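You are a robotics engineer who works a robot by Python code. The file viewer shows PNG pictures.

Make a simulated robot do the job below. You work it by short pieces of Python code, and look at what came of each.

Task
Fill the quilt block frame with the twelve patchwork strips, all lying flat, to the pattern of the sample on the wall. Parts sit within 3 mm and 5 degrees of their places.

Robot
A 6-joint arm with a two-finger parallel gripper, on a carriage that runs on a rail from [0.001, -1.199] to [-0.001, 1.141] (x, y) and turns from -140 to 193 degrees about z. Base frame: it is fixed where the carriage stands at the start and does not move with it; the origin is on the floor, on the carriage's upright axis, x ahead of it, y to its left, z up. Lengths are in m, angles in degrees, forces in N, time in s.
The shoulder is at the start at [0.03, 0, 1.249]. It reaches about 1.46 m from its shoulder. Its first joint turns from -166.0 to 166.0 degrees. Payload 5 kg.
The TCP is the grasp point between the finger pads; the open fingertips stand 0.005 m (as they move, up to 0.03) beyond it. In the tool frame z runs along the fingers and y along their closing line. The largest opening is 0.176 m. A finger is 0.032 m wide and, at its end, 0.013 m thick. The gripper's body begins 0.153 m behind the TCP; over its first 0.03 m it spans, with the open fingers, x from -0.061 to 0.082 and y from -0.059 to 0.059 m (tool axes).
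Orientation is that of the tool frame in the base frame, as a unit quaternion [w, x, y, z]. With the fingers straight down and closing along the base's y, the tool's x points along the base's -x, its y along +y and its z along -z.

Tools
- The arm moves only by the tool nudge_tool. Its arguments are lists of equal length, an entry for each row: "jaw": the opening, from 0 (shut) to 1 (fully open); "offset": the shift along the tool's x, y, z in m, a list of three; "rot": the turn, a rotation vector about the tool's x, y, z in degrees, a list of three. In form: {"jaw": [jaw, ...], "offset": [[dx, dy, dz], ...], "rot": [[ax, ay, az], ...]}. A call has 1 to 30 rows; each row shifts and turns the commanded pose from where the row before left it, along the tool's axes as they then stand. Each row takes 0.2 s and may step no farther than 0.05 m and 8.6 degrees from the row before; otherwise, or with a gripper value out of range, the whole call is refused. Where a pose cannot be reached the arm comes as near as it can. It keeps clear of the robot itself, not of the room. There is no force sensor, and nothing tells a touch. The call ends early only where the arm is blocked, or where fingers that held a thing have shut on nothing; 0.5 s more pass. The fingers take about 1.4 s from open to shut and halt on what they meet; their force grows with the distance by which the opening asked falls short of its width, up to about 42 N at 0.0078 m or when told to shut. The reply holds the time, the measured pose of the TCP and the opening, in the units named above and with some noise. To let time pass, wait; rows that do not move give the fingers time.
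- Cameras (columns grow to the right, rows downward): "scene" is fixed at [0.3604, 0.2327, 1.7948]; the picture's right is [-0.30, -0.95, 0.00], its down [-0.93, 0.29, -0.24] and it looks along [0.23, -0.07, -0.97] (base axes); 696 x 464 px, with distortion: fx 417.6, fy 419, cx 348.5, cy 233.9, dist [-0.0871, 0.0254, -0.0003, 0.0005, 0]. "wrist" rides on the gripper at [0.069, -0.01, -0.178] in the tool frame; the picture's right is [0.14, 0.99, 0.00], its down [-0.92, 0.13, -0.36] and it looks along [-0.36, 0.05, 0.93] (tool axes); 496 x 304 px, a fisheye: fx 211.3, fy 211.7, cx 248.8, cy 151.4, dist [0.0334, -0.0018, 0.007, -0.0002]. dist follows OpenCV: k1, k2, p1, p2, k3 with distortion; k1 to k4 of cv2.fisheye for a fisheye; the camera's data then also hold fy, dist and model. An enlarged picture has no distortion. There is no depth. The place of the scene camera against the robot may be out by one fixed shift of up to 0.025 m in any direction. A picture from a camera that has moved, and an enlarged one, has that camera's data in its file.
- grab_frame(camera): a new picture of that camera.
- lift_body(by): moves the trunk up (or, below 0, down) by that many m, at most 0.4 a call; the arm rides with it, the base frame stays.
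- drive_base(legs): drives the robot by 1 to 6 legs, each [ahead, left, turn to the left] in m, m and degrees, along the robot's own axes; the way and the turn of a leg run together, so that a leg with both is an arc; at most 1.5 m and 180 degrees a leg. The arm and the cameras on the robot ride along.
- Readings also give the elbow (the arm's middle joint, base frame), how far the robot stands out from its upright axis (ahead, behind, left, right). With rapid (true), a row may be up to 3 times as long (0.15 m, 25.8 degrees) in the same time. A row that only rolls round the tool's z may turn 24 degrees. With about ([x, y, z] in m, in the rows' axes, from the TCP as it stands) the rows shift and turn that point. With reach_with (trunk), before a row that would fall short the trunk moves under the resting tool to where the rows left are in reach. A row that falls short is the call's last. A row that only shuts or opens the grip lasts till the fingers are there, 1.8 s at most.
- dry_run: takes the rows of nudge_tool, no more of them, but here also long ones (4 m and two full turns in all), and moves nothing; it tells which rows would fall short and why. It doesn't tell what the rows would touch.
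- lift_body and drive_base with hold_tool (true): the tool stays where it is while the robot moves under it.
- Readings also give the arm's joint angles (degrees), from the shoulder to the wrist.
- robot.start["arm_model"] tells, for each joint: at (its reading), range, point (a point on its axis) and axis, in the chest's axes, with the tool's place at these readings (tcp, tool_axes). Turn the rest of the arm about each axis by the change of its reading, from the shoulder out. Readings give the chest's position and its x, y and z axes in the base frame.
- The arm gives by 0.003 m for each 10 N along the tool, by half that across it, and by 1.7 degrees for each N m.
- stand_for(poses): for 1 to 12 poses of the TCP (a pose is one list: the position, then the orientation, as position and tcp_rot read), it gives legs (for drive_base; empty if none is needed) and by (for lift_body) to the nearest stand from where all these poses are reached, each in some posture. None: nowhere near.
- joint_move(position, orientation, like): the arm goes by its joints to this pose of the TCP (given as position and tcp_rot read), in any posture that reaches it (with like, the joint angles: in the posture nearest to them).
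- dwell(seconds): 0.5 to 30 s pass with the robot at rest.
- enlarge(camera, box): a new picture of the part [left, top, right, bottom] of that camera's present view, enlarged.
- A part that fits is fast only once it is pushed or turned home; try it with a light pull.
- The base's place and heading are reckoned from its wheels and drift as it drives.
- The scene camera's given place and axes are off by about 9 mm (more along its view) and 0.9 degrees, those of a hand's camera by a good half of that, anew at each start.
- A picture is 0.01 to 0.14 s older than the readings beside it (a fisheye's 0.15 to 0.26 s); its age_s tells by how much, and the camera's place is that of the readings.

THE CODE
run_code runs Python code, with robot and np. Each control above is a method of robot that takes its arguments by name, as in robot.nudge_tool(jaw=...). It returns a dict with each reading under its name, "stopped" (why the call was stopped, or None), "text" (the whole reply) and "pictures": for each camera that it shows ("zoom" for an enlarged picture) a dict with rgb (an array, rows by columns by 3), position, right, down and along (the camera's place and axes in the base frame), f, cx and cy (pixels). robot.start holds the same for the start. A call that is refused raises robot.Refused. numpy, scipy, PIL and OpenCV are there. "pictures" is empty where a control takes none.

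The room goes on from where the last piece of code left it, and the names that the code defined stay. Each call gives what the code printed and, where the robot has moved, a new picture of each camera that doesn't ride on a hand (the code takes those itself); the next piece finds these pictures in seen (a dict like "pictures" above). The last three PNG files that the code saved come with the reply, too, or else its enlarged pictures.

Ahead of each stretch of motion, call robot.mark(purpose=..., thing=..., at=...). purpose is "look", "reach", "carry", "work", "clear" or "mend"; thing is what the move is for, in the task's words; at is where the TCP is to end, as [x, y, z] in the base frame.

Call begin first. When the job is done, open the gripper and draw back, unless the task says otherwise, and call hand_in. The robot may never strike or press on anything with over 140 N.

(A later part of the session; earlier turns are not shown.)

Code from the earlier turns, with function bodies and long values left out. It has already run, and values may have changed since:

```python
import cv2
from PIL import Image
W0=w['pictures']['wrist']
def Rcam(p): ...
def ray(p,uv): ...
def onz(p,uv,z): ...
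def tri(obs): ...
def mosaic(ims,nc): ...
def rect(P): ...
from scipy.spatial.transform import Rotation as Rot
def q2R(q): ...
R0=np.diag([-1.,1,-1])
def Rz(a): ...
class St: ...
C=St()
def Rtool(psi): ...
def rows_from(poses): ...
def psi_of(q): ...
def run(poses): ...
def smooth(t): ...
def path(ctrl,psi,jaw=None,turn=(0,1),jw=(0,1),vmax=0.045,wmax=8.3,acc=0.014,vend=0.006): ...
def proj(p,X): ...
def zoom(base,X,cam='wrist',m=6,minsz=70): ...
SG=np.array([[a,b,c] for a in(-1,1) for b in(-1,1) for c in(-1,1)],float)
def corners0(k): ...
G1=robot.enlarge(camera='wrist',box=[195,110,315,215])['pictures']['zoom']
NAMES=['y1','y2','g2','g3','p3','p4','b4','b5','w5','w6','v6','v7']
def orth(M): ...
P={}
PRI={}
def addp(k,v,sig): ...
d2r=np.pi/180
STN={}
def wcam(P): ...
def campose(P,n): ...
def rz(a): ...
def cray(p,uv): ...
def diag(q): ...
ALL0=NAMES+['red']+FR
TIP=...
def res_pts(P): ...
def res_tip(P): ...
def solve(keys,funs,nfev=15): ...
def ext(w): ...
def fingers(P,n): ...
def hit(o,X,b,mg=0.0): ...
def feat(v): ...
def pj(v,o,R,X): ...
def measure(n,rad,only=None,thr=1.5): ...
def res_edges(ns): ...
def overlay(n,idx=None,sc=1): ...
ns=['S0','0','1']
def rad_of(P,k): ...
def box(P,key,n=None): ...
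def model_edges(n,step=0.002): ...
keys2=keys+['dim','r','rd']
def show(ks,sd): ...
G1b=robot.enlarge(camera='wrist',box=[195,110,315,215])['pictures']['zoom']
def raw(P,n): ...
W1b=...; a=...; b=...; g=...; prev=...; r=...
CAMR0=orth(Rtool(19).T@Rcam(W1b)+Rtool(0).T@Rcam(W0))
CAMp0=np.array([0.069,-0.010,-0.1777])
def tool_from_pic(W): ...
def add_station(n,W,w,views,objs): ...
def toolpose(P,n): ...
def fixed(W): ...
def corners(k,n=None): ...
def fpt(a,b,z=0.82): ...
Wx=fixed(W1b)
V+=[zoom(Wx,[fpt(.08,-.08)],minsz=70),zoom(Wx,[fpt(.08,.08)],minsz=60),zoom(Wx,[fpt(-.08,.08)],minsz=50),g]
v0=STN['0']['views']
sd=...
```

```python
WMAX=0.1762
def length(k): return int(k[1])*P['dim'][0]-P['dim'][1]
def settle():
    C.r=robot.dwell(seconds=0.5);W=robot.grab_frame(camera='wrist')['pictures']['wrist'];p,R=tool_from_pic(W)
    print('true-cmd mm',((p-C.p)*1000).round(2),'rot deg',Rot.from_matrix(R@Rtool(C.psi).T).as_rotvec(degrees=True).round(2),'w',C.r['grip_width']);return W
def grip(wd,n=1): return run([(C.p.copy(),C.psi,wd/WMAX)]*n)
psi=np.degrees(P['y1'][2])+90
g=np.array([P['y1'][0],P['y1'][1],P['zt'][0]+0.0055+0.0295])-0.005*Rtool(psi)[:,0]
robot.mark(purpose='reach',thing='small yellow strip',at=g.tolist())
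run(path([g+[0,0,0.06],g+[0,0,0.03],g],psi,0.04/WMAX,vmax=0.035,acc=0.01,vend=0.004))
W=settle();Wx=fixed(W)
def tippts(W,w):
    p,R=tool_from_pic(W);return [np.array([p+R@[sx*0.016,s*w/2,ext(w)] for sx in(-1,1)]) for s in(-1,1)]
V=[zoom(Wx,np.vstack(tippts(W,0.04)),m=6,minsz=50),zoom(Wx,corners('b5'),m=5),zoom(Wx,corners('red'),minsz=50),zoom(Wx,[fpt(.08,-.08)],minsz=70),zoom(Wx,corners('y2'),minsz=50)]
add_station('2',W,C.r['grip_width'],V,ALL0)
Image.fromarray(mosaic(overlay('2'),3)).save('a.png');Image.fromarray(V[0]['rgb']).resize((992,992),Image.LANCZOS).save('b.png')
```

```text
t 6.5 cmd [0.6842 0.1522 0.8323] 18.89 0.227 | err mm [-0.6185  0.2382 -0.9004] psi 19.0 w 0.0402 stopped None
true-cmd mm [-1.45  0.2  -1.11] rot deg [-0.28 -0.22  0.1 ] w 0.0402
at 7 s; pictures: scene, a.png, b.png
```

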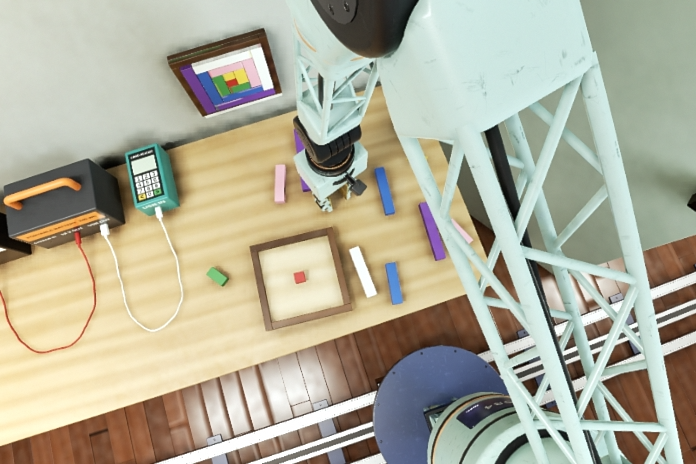

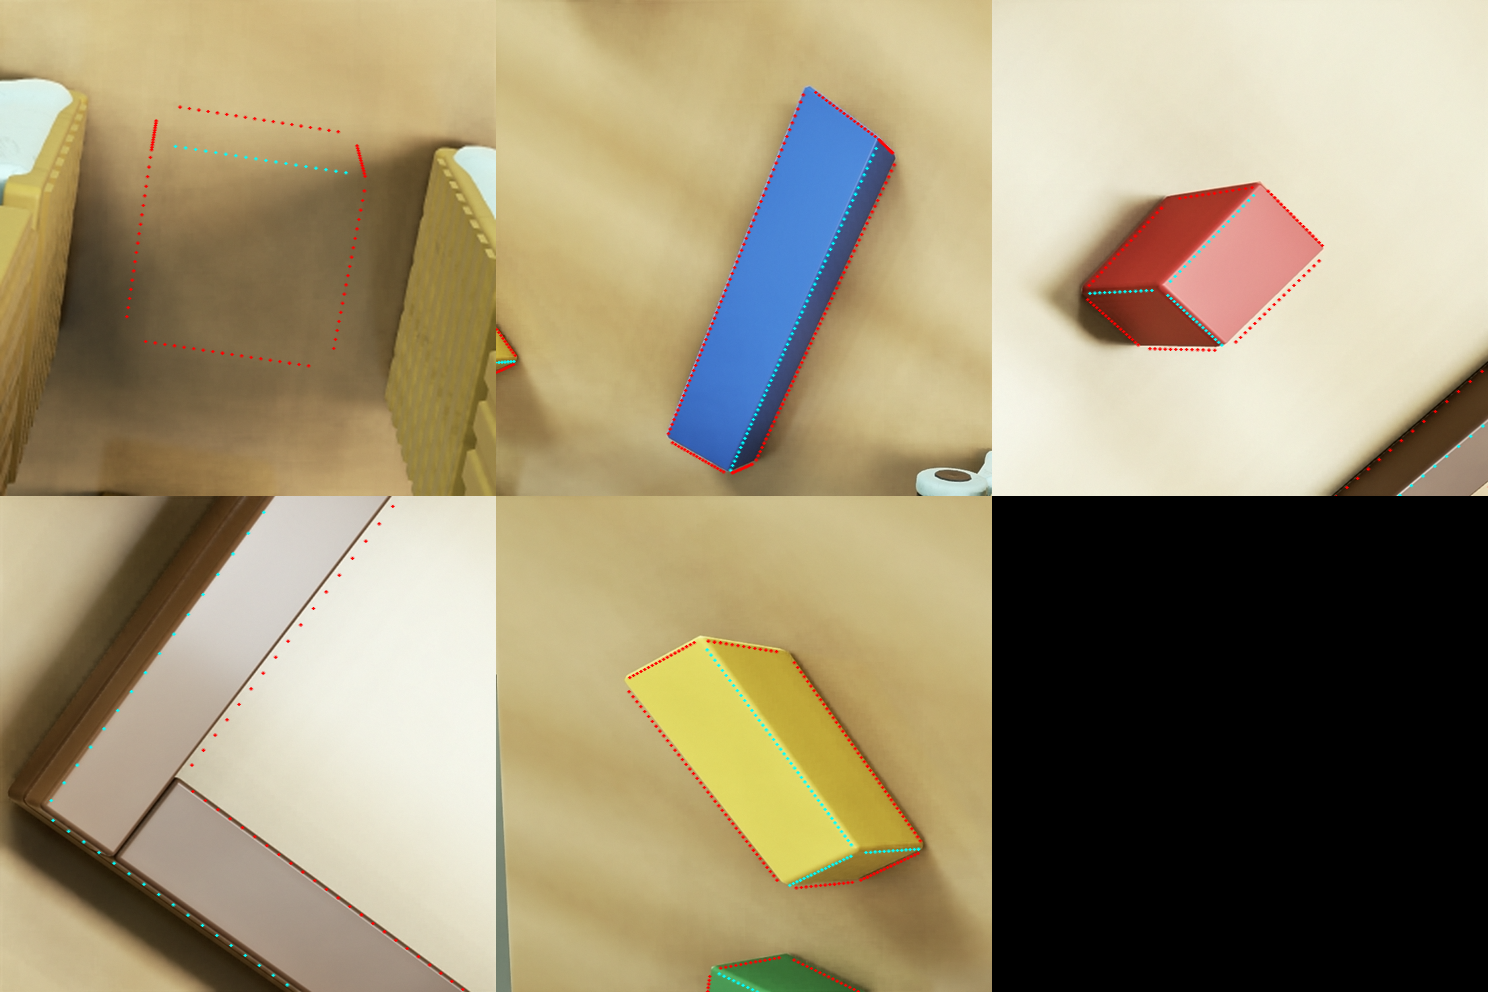

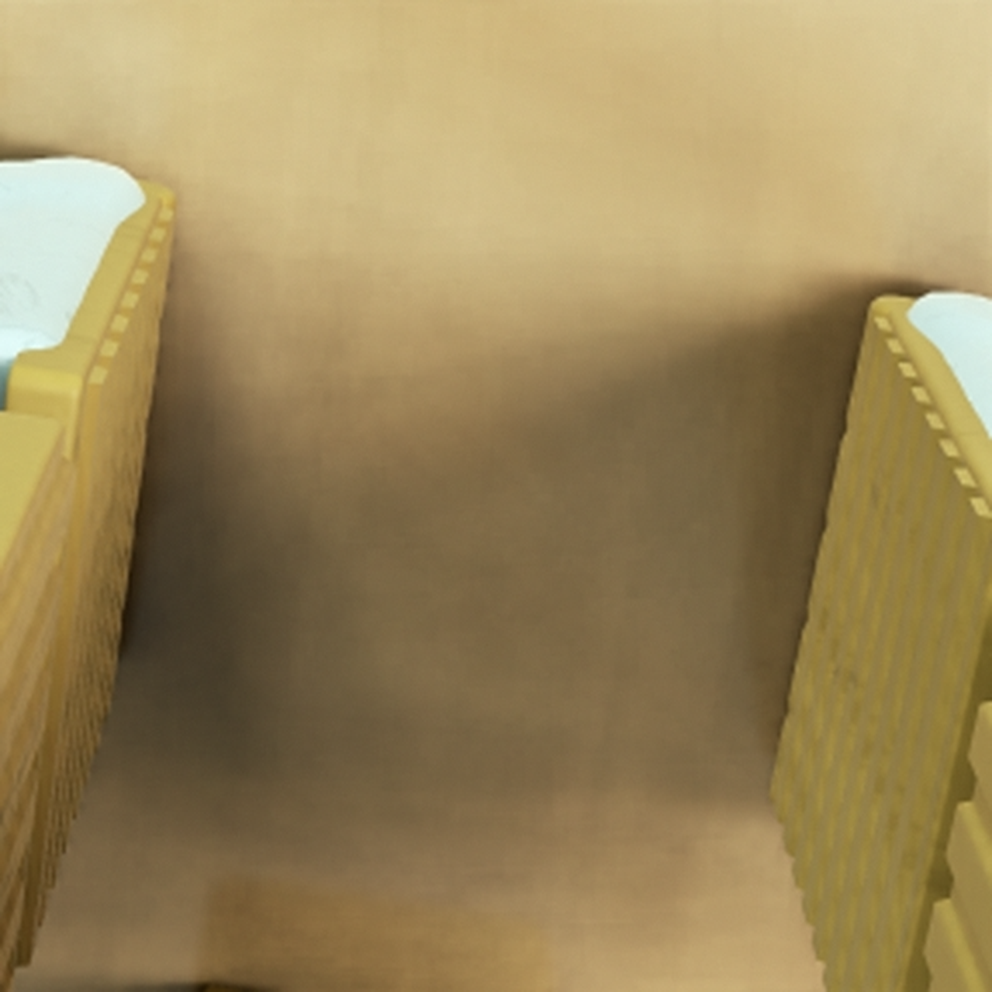

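```python
W=robot.grab_frame(camera='wrist')['pictures']['wrist']
Image.fromarray(W['rgb']).resize((1488,912),Image.LANCZOS).save('a.png')
z=robot.enlarge(camera='scene',box=[279,150,395,228])['pictures']['zoom'];Image.fromarray(z['rgb']).save('b.png')
z2=robot.enlarge(camera='wrist',box=[195,90,315,210])['pictures']['zoom'];Image.fromarray(z2['rgb']).save('c.png')
```

```text
at 7 s; pictures: a.png, b.png, c.png
```

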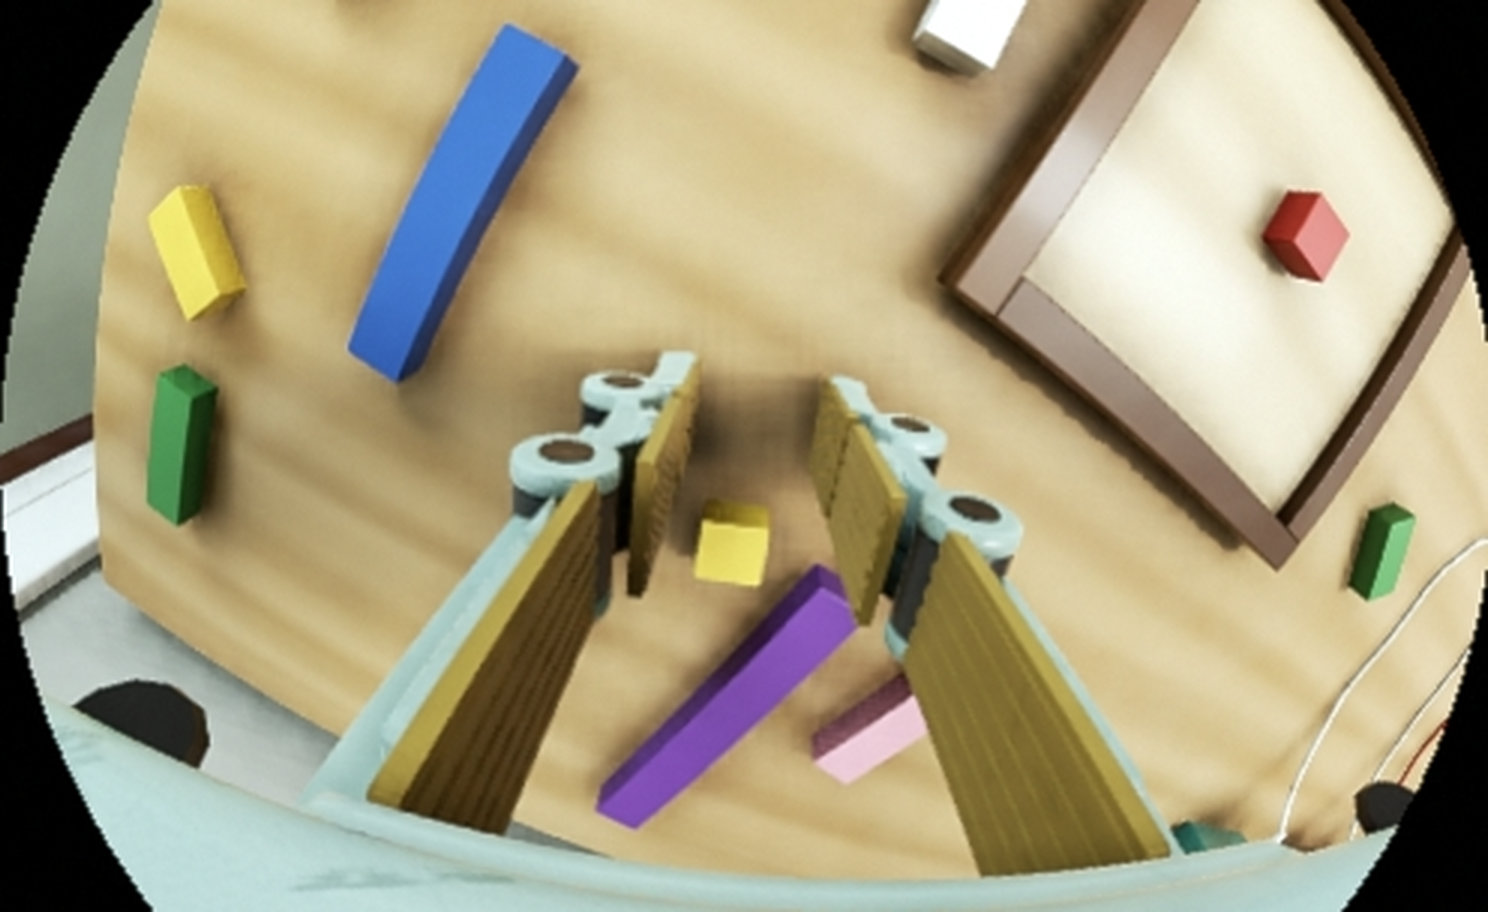

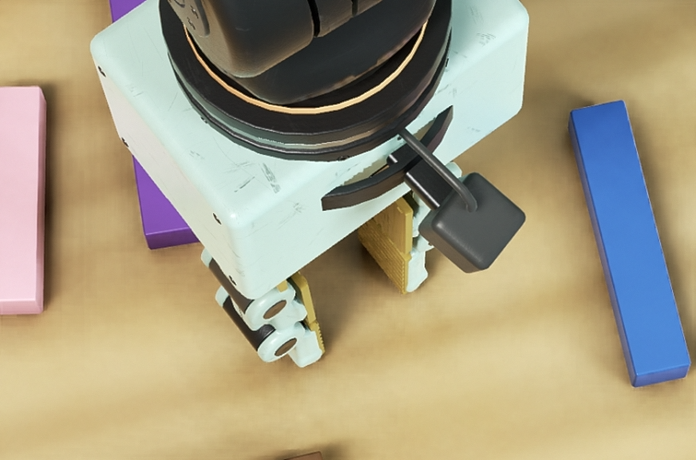

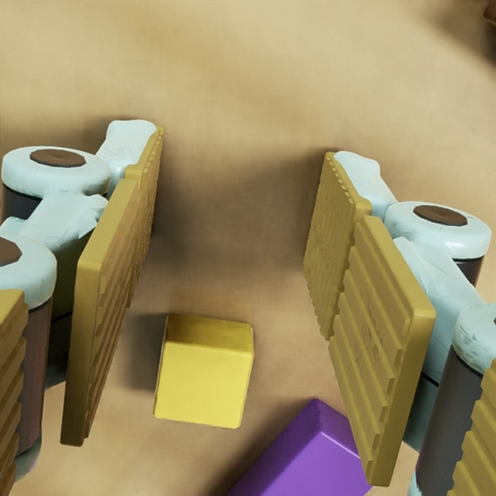

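```python
Wx=fixed(W)
zz=fixed(z2)
top=onz(zz,[(163,341),(253,351),(240,428),(154,418)],P['zt'][0]+0.018);print(top,rect(top))
c,L_,W_,th=rect(top)
addp('y1b',[c[0],c[1],th*d2r],[.01,.01,.1])
V2=[z2,zoom(Wx,corners('y1b'),minsz=50),zoom(Wx,corners('v7'),m=5),zoom(Wx,corners('g3'),minsz=50),zoom(Wx,corners('g2'),minsz=40),zoom(Wx,[fpt(.08,.08)],minsz=60)]
ALL1=[k if k!='y1' else 'y1b' for k in ALL0]
add_station('2',W,0.0402,V+V2,ALL1)
addp('tip2',[0.0402,0.03],[.0006,.003])
TIP+=[('tip2',1,-1,cray(V[0],(176/2,193/2))[0]),('tip2',1,1,cray(V[0],(871/2,296/2))[0]),('tip2',-1,1,cray(V[0],(769/2,797/2))[0])]
ns=['S0','0','1','2'];keys2+=['y1b','s2','tip2']
for rad in (0.003,0.002,0.0012,0.001):
    for n in ns: measure(n,rad)
    sd=solve(keys2,[res_edges(ns),res_tip],10)
show([k for k in keys2 if k not in NAMES[1:]],sd);print([(n,len(raw(P,n)),np.median(abs(raw(P,n)))*1000) for n in ns])
print(corners('w6')[::2],corners('v7')[::2])
Image.fromarray(mosaic(overlay('2',[2,3,5,6,7,10]),3)).save('a.png')
```

```text
[[0.7205 0.1515 0.8153]
 [0.7122 0.1729 0.8153]
 [0.734  0.1809 0.8153]
 [0.742  0.1595 0.8153]] (array([0.7272, 0.1662, 0.8153]), np.float64(0.023086383081746344), np.float64(0.022933060618884102), np.float64(20.231024149014317))
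sc [ -3.7  -11.54 -20.55   4.95  -1.27  14.87] [0.94 1.07 0.91 0.92 1.01 0.87]
wc [ -5.82  -2.67   6.98  -4.9    2.82 -16.72] [0.24 0.16 0.57 0.64 0.57 0.85]
zt [797.16] [0.68]
fr [524.24 289.45 -76.09] [0.34 0.37 1.07]
fd [ 84.13 100.17  13.78  10.11] [0.1  0.12 0.16 0.21]
red [524.06 289.53 -73.34] [0.34 0.37 6.43]
s0 [-0.03 -0.2  -0.36 -0.2  -0.57  0.18] [0.28 0.28 0.23 0.46 0.56 0.42]
s1 [-0.26 -0.13  0.01  0.1   0.39 -0.1 ] [0.21 0.21 0.19 0.48 0.55 0.41]
tip0 [176.17   4.98] [0.39 0.3 ]
tip1 [52.6  29.57] [0.35 0.77]
pw [15.8] [0.11]
y1 [  679.23   150.34 -1240.8 ] [0.29 0.26 5.5 ]
dim [24.01  0.32 18.09] [0.03 0.05 0.11]
r [1.82 0.61] [0.1  0.18]
rd [-0.16  0.15] [0.07 0.18]
y1b [728.15 166.7  329.68] [0.32 0.28 6.16]
s2 [ 0.3   0.36  0.36 -0.03  0.19 -0.05] [0.21 0.21 0.21 0.47 0.54 0.41]
tip2 [40.43 29.89] [0.33 0.78]
[('S0', 5003, np.float64(0.07378352747871567)), ('0', 1581, np.float64(0.06510073469137004)), ('1', 1203, np.float64(0.05408984217513671)), ('2', 876, np.float64(0.04617507300822693))]
[[0.719  0.1109 0.7972]
 [0.7224 0.1343 0.7972]
 [0.8612 0.0901 0.7972]
 [0.8646 0.1135 0.7972]] [[0.7248 0.2    0.7972]
 [0.7282 0.2235 0.7972]
 [0.8907 0.1754 0.7972]
 [0.8942 0.1989 0.7972]]
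at 7 s; pictures: a.png
```

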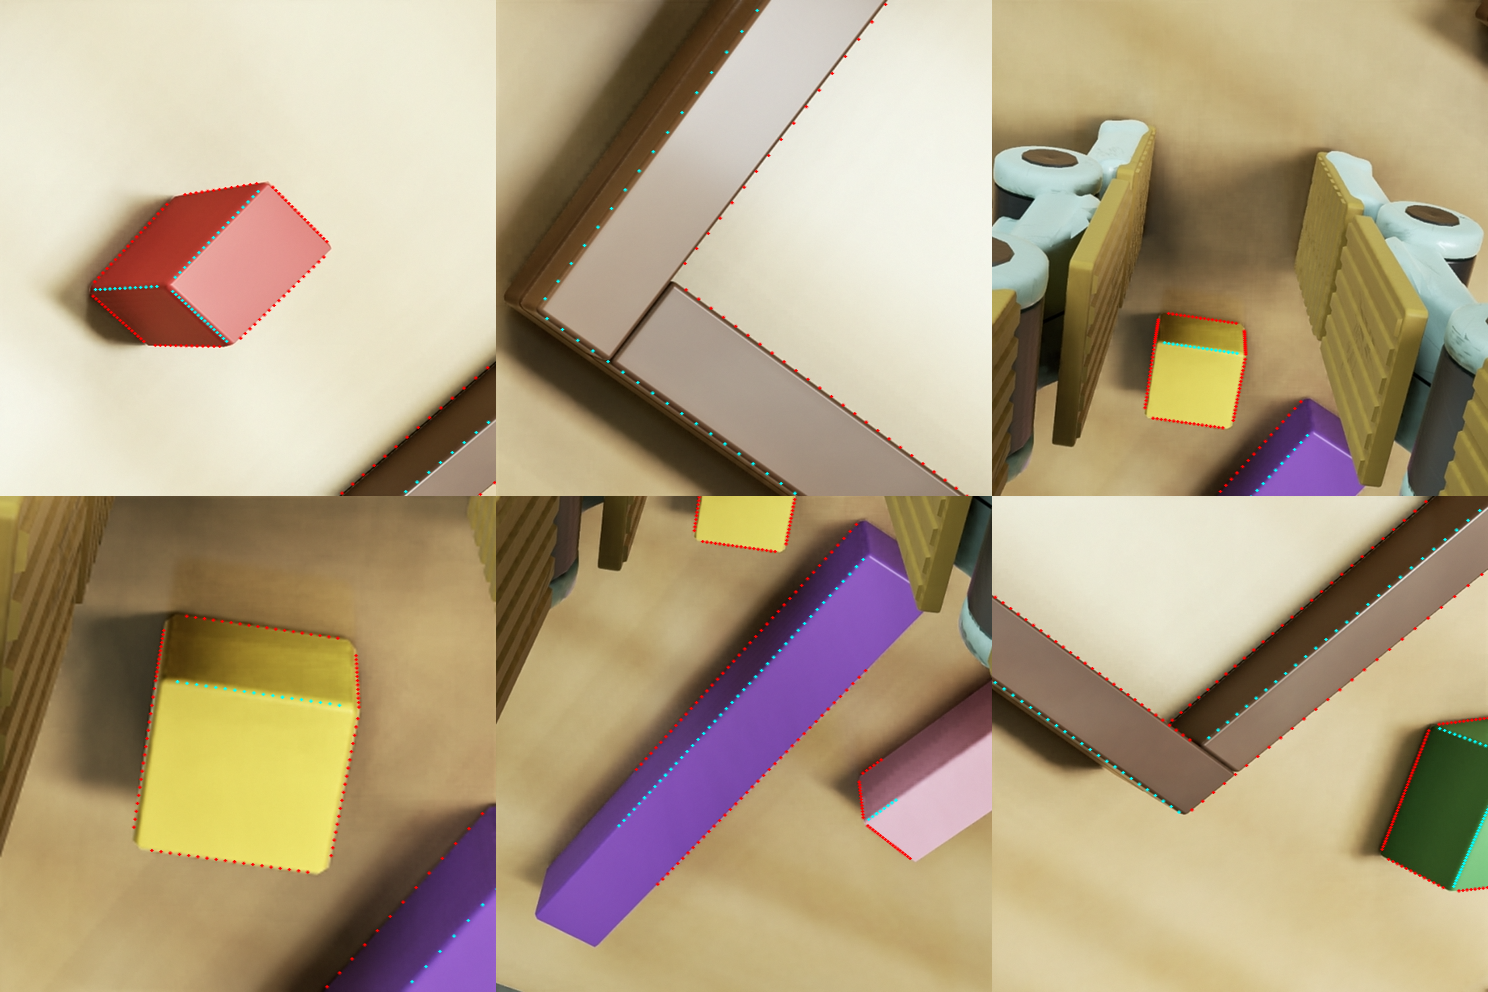

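```python
EXT=[[0,0.024,0.04,0.0526,0.09,0.12,0.15,0.1762],[0.029,0.0298,0.03,0.0298,0.027,0.022,0.0145,0.005]]
def grid(lo,hi,n): return np.stack(np.meshgrid(*[np.linspace(a,b,m) for a,b,m in zip(lo,hi,n)]),-1).reshape(-1,3)
def fingerpts(w):
    e=ext(w);A=np.vstack([grid([-.016,w/2,e-.03],[.016,w/2+.013,e],[9,4,5]),grid([-.019,w/2,e-.115],[.019,w/2+.03,e-.03],[4,3,10]),grid([-.061,0,-.23],[.085,.06,-.153],[6,3,3])])
    return np.vstack([A,A*[1,-1,1]])
ROOM={'wall':(np.array([1.06,0.3,1.2]),np.eye(3),np.array([0.105,1.0,1.0])),'sample':(np.array([0.945,0.297,1.02]),np.eye(3),np.array([0.025,0.102,0.125]))}
def sdist(X,b):
    c,R,h=b;q=abs((X-c)@R)-h;return (np.linalg.norm(np.maximum(q,0),axis=1)+np.minimum(q.max(1),0)).min()
def clearance(ps,objs,held=None,w=None):
    B={k:box(P,k) for k in objs};B.update(ROOM);best={};prev=(C.p,C.psi,C.jaw)
    for i,q in enumerate(ps):
        for t in (0.25,0.5,0.75,1):
            p=prev[0]+(q[0]-prev[0])*t;R=Rtool(prev[1]+(q[1]-prev[1])*t)
            for tag,L in (('f',fingerpts(w or q[2]*WMAX)),('h',held)):
                if L is None: continue
                X=p+L@R.T
                for k,b in B.items():
                    d=sdist(X,b)
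                    if d<best.get((tag,k),(1,))[0]: best[(tag,k)]=(d,i)
        prev=q
    o=sorted(best.items(),key=lambda x:x[1][0])[:6];print('rows',len(ps),'clear:',[(k[0],k[1],round(float(v[0])*1000,1),v[1]) for k,v in o]);return best
psi=np.degrees(P['y1b'][2])-90
g=np.array([P['y1b'][0],P['y1b'][1],P['zt'][0]+0.006+0.03])-0.005*Rtool(psi)[:,0]+[0.001,0,0]
up=np.array([0,0,1.])
ps=path([C.p+0.045*up,C.p+0.045*up,g+0.045*up,g+0.045*up,g],psi,0.036/WMAX,turn=(0.22,0.76),jw=(0.3,0.301),vmax=0.02,acc=0.006,vend=0.004)
b=clearance(ps,ALL1)
assert min(v[0] for v in b.values())>0.004
robot.mark(purpose='mend',thing='small yellow strip',at=g.tolist())
run(ps);W=settle();Wx=fixed(W)
V=[zoom(Wx,np.vstack(tippts(W,0.036)),m=8,minsz=50)]+[zoom(Wx,corners(k),m=5,minsz=50) for k in ('w6','v7','p4','b5','y2','g3','red')]
add_station('3',W,C.r['grip_width'],V,ALL1)
Image.fromarray(mosaic(overlay('3'),4)).save('a.png');Image.fromarray(V[0]['rgb']).resize((992,992),Image.LANCZOS).save('b.png')
```

```text
rows 16 clear: [('f', 'y1b', 5.2, 15), ('f', 'w6', 7.5, 15), ('f', 'v7', 8.3, 15), ('f', 'F3', 35.1, 0), ('f', 'F2', 35.1, 0), ('f', 'Fb', 39.9, 0)]
t 10.6 cmd [0.7308 0.162  0.8332] -71.11 0.204 | err mm [-0.4675  0.3266  0.0368] psi -71.2 w 0.0365 stopped None
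true-cmd mm [0.4  0.79 0.4 ] rot deg [0.05 0.15 0.11] w 0.0365
at 11 s; pictures: scene, a.png, b.png
```

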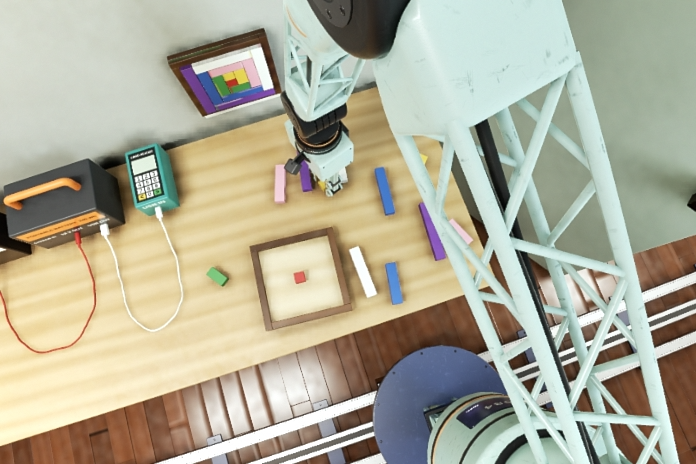

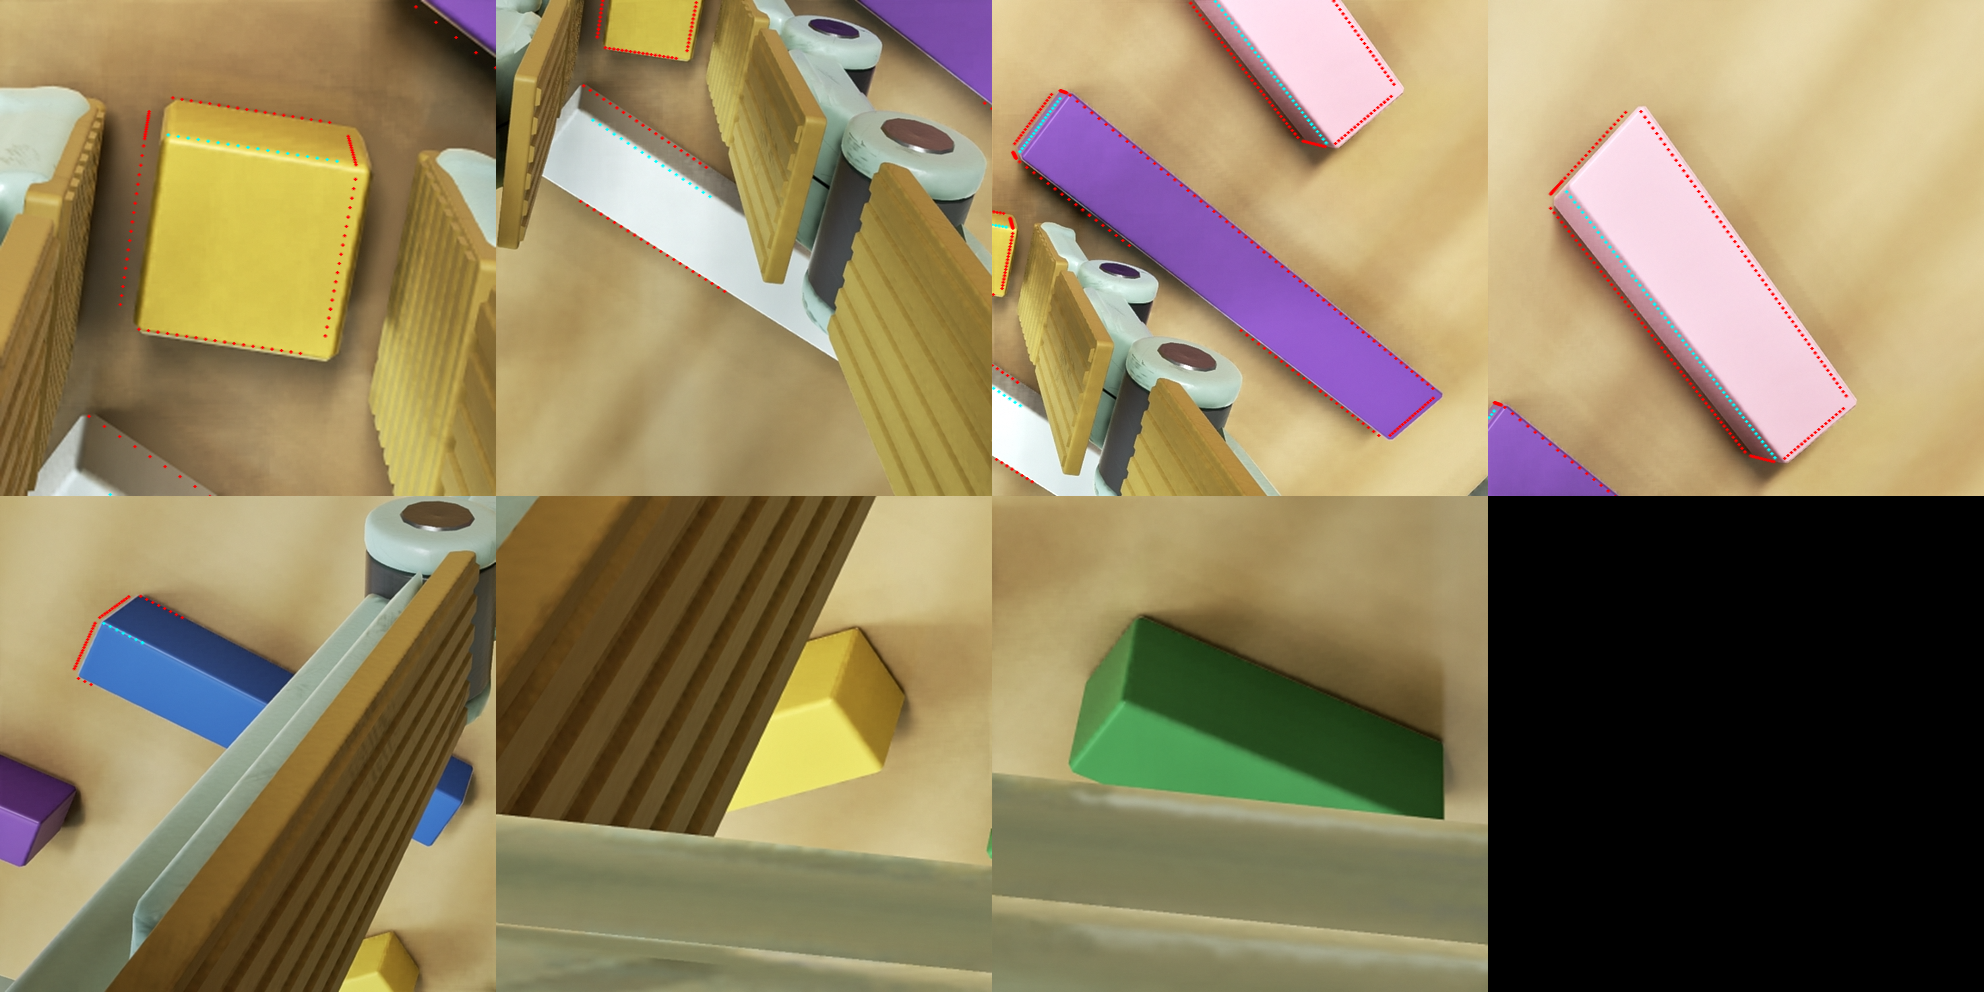

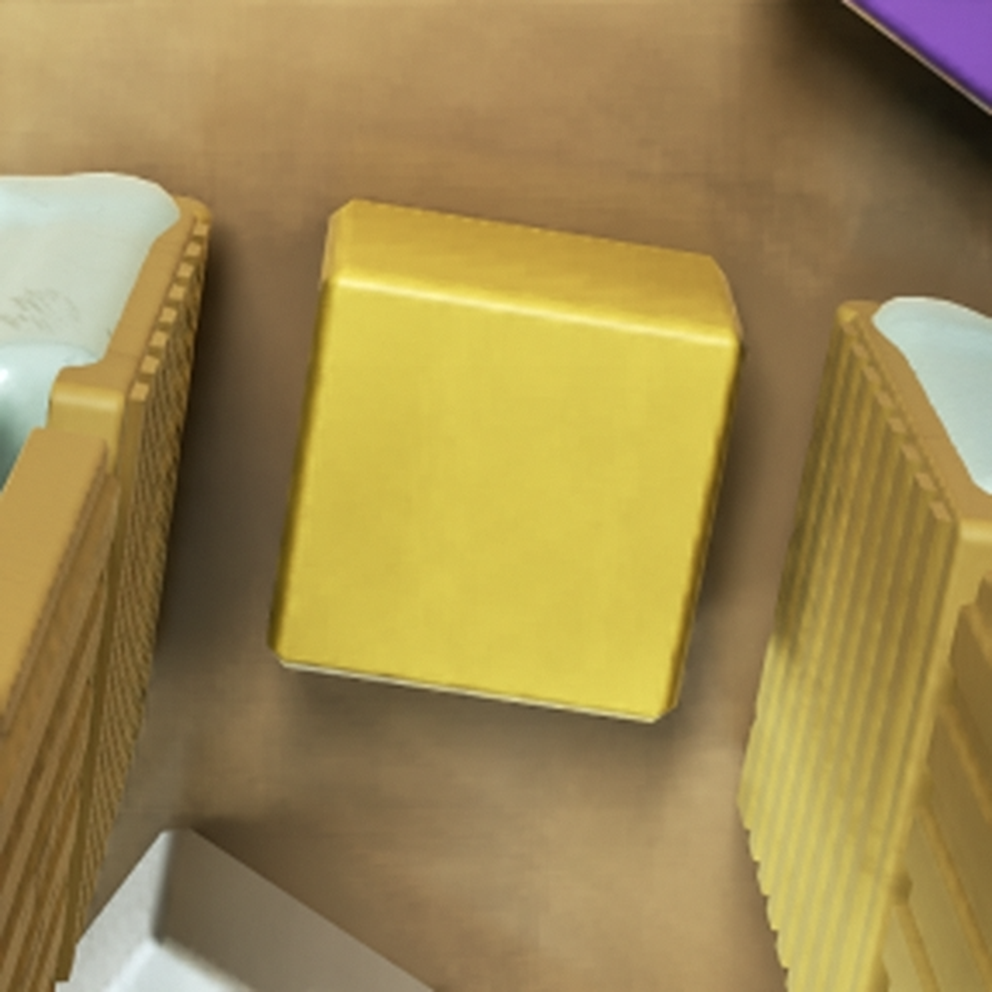

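```python
def loosen(n): PRI['s'+n]=(np.zeros(6),np.array([.0008]*3+[.1*d2r]*3))
_as=add_station
def add_station(n,*a): _as(n,*a);loosen(n)
for n in '0123': loosen(n)
STN['0']['cmd']=np.array([0.6390,-0.2404,1.0577]);STN['0']['psi']=0
ns=['S0','0','1','2','3'];keys2+=['s3']
for rad in (0.003,0.002,0.0012,0.001):
    measure('3',rad)
    sd=solve(keys2,[res_edges(ns),res_tip],10)
show([k for k in keys2 if k not in NAMES[1:]],sd)
def report(n):
    p,R=toolpose(P,n);s=STN[n];x=raw(P,n)
    print(n,'vision-cmd mm',((p-s['cmd'])*1000).round(2),'deg',Rot.from_matrix(R@Rtool(s['psi']).T).as_rotvec(degrees=True).round(2),'n',len(x),'med',round(np.median(abs(x))*1000,3))
for n in '0123': report(n)
p,R=toolpose(P,'3');print('piece in tool',R.T@(box(P,'y1b')[0]-p))
robot.mark(purpose='reach',thing='small yellow strip',at=C.p.tolist())
grip(0.018)
W=settle();Wx=fixed(W)
V=[zoom(Wx,np.vstack(tippts(W,0.03)),m=8,minsz=50)]+[zoom(Wx,corners(k),m=5,minsz=50) for k in ('v7','p4')]
addp('y1@h',list(R.T@(box(P,'y1b')[0]-p)*[1,0,1])+[0,0,0],[.002,.002,.0004,.01,.02,.03])
add_station('4',W,0.0236,V,[k if k!='y1b' else 'y1@h' for k in ALL1])
for rad in (0.003,0.002,0.001):
    measure('4',rad);sd=solve(['s4','y1@h'],[res_edges(['4'])])
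report('4');show(['y1@h'],sd)
Image.fromarray(overlay('4',[0],2)[0]).save('a.png')
```

```text
sc [ -3.11 -11.8  -19.85   4.53  -1.7   14.94] [1.15 1.21 1.57 0.94 1.01 1.42]
wc [ -5.79  -2.67   7.04  -5.22   2.71 -16.42] [0.28 0.25 0.56 1.03 1.05 1.28]
zt [797.19] [0.87]
fr [524.67 289.76 -76.14] [0.59 0.66 1.58]
fd [ 84.19 100.24  13.82  10.1 ] [0.17 0.21 0.16 0.21]
red [524.5  289.83 -73.25] [0.59 0.66 6.53]
s0 [ 0.19 -0.2  -0.27  0.14 -0.83  0.35] [0.6  0.71 0.5  0.94 1.07 0.85]
s1 [0.18 0.05 0.25 0.2  0.63 0.11] [0.44 0.44 0.41 0.97 1.05 0.85]
tip0 [176.14   4.98] [0.38 0.3 ]
tip1 [52.57 29.51] [0.35 0.77]
pw [15.8] [0.11]
y1 [  679.73   150.57 -1240.72] [0.46 0.45 5.59]
dim [24.02  0.36 18.09] [0.05 0.05 0.11]
r [1.73 0.61] [0.1  0.18]
rd [-0.15  0.12] [0.07 0.18]
y1b [728.67 166.88 331.36] [0.49 0.47 5.34]
s2 [ 0.76  0.54  0.54 -0.    0.62  0.18] [0.43 0.43 0.44 0.95 1.04 0.85]
tip2 [40.4  29.82] [0.33 0.78]
s3 [-1.1  -0.25 -0.47 -0.72  0.28 -0.86] [0.46 0.54 0.44 1.35 1.29 0.93]
0 vision-cmd mm [ 0.41 -0.39  0.2 ] deg [-0.04 -0.03  0.07] n 1581 med 0.061
1 vision-cmd mm [-0.3  -0.02 -0.41] deg [ 0.06  0.03 -0.04] n 1203 med 0.054
2 vision-cmd mm [-0.69  0.73 -0.57] deg [-0.28 -0.18  0.11] n 876 med 0.053
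3 vision-cmd mm [-0.7   0.54 -0.06] deg [0.01 0.16 0.06] n 505 med 0.104
piece in tool [0.0045 0.0002 0.0269]
t 12.4 cmd [0.7308 0.162  0.8332] -71.11 0.102 | err mm [-0.4675  0.2266 -0.0632] psi -71.2 w 0.0234 stopped None
true-cmd mm [0.3 0.8 0.4] rot deg [0.05 0.15 0.12] w 0.0234
4 vision-cmd mm [-0.58  0.58 -0.19] deg [0.01 0.14 0.11] n 362 med 0.092
y1@h [ 4.39 -0.   26.83 -0.24  5.24  2.78] [ 0.16  2.    0.39  9.95 15.67 15.26]
at 13 s; pictures: scene, a.png
```

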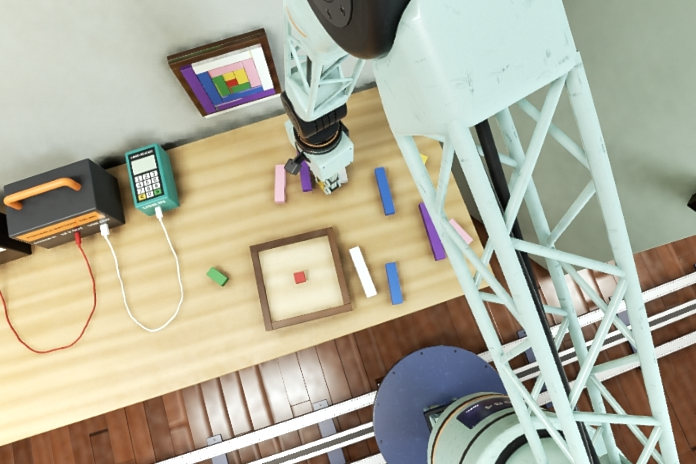

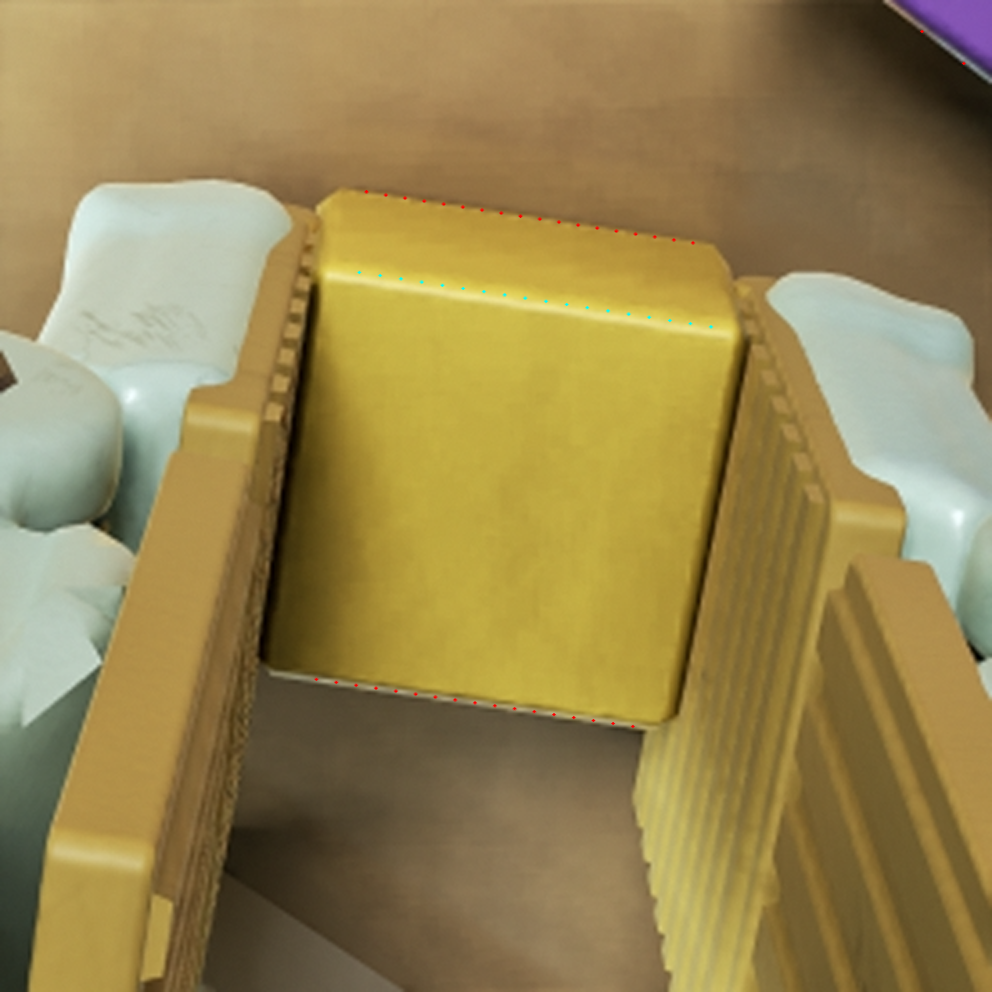

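```python
CELL={'y1':(1,0,90),'y2':(.5,-1,0),'g2':(-1,-.5,90),'g3':(0,1,0),'p3':(2,0,90),'p4':(.5,-2,0),'b4':(-2,-.5,90),'b5':(0,2,0),'w5':(3,0,90),'w6':(.5,-3,0),'v6':(-3,-.5,90),'v7':(0,3,0)}
WORD={'y1':'small yellow strip','y2':'long yellow strip','g2':'short green strip','g3':'long green strip','p3':'short pink strip','p4':'long pink strip','b4':'short blue strip','b5':'long blue strip','w5':'short white strip','w6':'long white strip','v6':'short purple strip','v7':'long purple strip'}
def outward(k):
    a,b,t=CELL[k];return rz(P['fr'][2])@(np.array([np.sign(a),0,0]) if t else np.array([0,np.sign(b),0]))
def cellpos(k,d=(0,0)):
    a,b,t=CELL[k];u=P['dim'][0];return fpt(a*u+d[0],b*u+d[1],P['zt'][0]+P['fd'][2]+P['dim'][2]/2)
def placepsi(k): return np.degrees(P['fr'][2])+CELL[k][2]-90
def heldpts(k):
    v=P[k+'@h'];h=box(P,k)[2];return grid(-h,h,[12,4,3])@(Rot.from_rotvec(v[3:]).as_matrix()@R0@rz(np.pi/2)).T+v[:3]
def fingers(P,n):
    p,R=toolpose(P,n);w=STN[n]['w'];e=ext(w);B=[]
    for s in(-1,1):
        B.append((p+R@[0,s*(w/2+0.008),e-0.02],R,np.array([0.0175,0.008,0.0215])))
        B.append((p+R@[0,s*(w/2+0.015),e-0.072],R,np.array([0.021,0.0155,0.036])))
        a=np.array([0,s*(w/2+0.012),e-0.10]);b=np.array([0,s*0.04,-0.16]);z=(a-b)/np.linalg.norm(a-b);Rl=np.stack([[1,0,0],np.cross(z,[1,0,0]),z],1)
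        B.append((p+R@((a+b)/2),R@Rl,np.array([0.019,0.015,np.linalg.norm(a-b)/2])))
    B.append((p+R@[0,0,-0.19],R,np.array([0.04,0.059,0.037])))
    return B
k='y1';OBJ=[o for o in ALL1 if o!='y1b']
addp('y1@h',P['y1@h'],[.001,.0005,.0004,.01,.02,.02])
psi=placepsi(k);fin=cellpos(k)-Rtool(psi)@P[k+'@h'][:3];ow=outward(k);hov=fin+0.004*ow+0.005*up
ps=path([C.p+0.06*up,C.p+0.09*up,hov+0.08*up+0.01*ow,hov+0.04*up+0.005*ow,hov],psi,turn=(0.12,0.8),vmax=0.04,acc=0.008,vend=0.004)
b=clearance(ps,OBJ,heldpts(k),0.0235);assert min(v[0] for v in b.values())>0.003
robot.mark(purpose='carry',thing=WORD[k],at=fin.tolist())
run(ps);W=settle();Wx=fixed(W)
Image.fromarray(W['rgb']).resize((992,608),Image.LANCZOS).save('b.png')
V=[zoom(Wx,np.vstack(tippts(W,0.03)),m=8,minsz=50),zoom(Wx,corners('red'),minsz=50)]+[zoom(Wx,[fpt(a,b)],minsz=70) for a,b in [(.08,.08),(.08,-.08),(0,.09),(0,-.09),(-.08,.08),(-.08,-.08),(-.09,0),(.09,0)]]+[zoom(Wx,corners(o),minsz=50) for o in ('g2','w5')]
add_station('5',W,0.0236,V,OBJ+['y1@h'])
for rad in (0.003,0.002,0.001):
    measure('5',rad);sd=solve(['s5','y1@h'],[res_edges(['5'])])
report('5');show(['y1@h'],sd)
Image.fromarray(mosaic(overlay('5'),4)).save('a.png')
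```

```text
rows 15 clear: [('h', 'red', 4.5, 14), ('f', 'red', 4.8, 14), ('h', 'Fb', 4.9, 14), ('f', 'w6', 7.5, 0), ('f', 'Fb', 11.1, 14), ('f', 'v7', 11.5, 1)]
t 16.3 cmd [0.557  0.2873 0.8519] -4.36 0.102 | err mm [1.2167 0.2015 0.7193] psi -4.24 w 0.0234 stopped None
true-cmd mm [0.05 0.88 0.76] rot deg [ 0.02 -0.03  0.25] w 0.0234
5 vision-cmd mm [-0.33  0.52  0.41] deg [ 0.05 -0.04  0.26] n 874 med 0.064
y1@h [ 4.49 -0.16 26.9   2.6  -4.92 -1.54] [ 0.14  0.09  0.38  8.4  12.9   8.78]
at 17 s; pictures: scene, b.png, a.png
```

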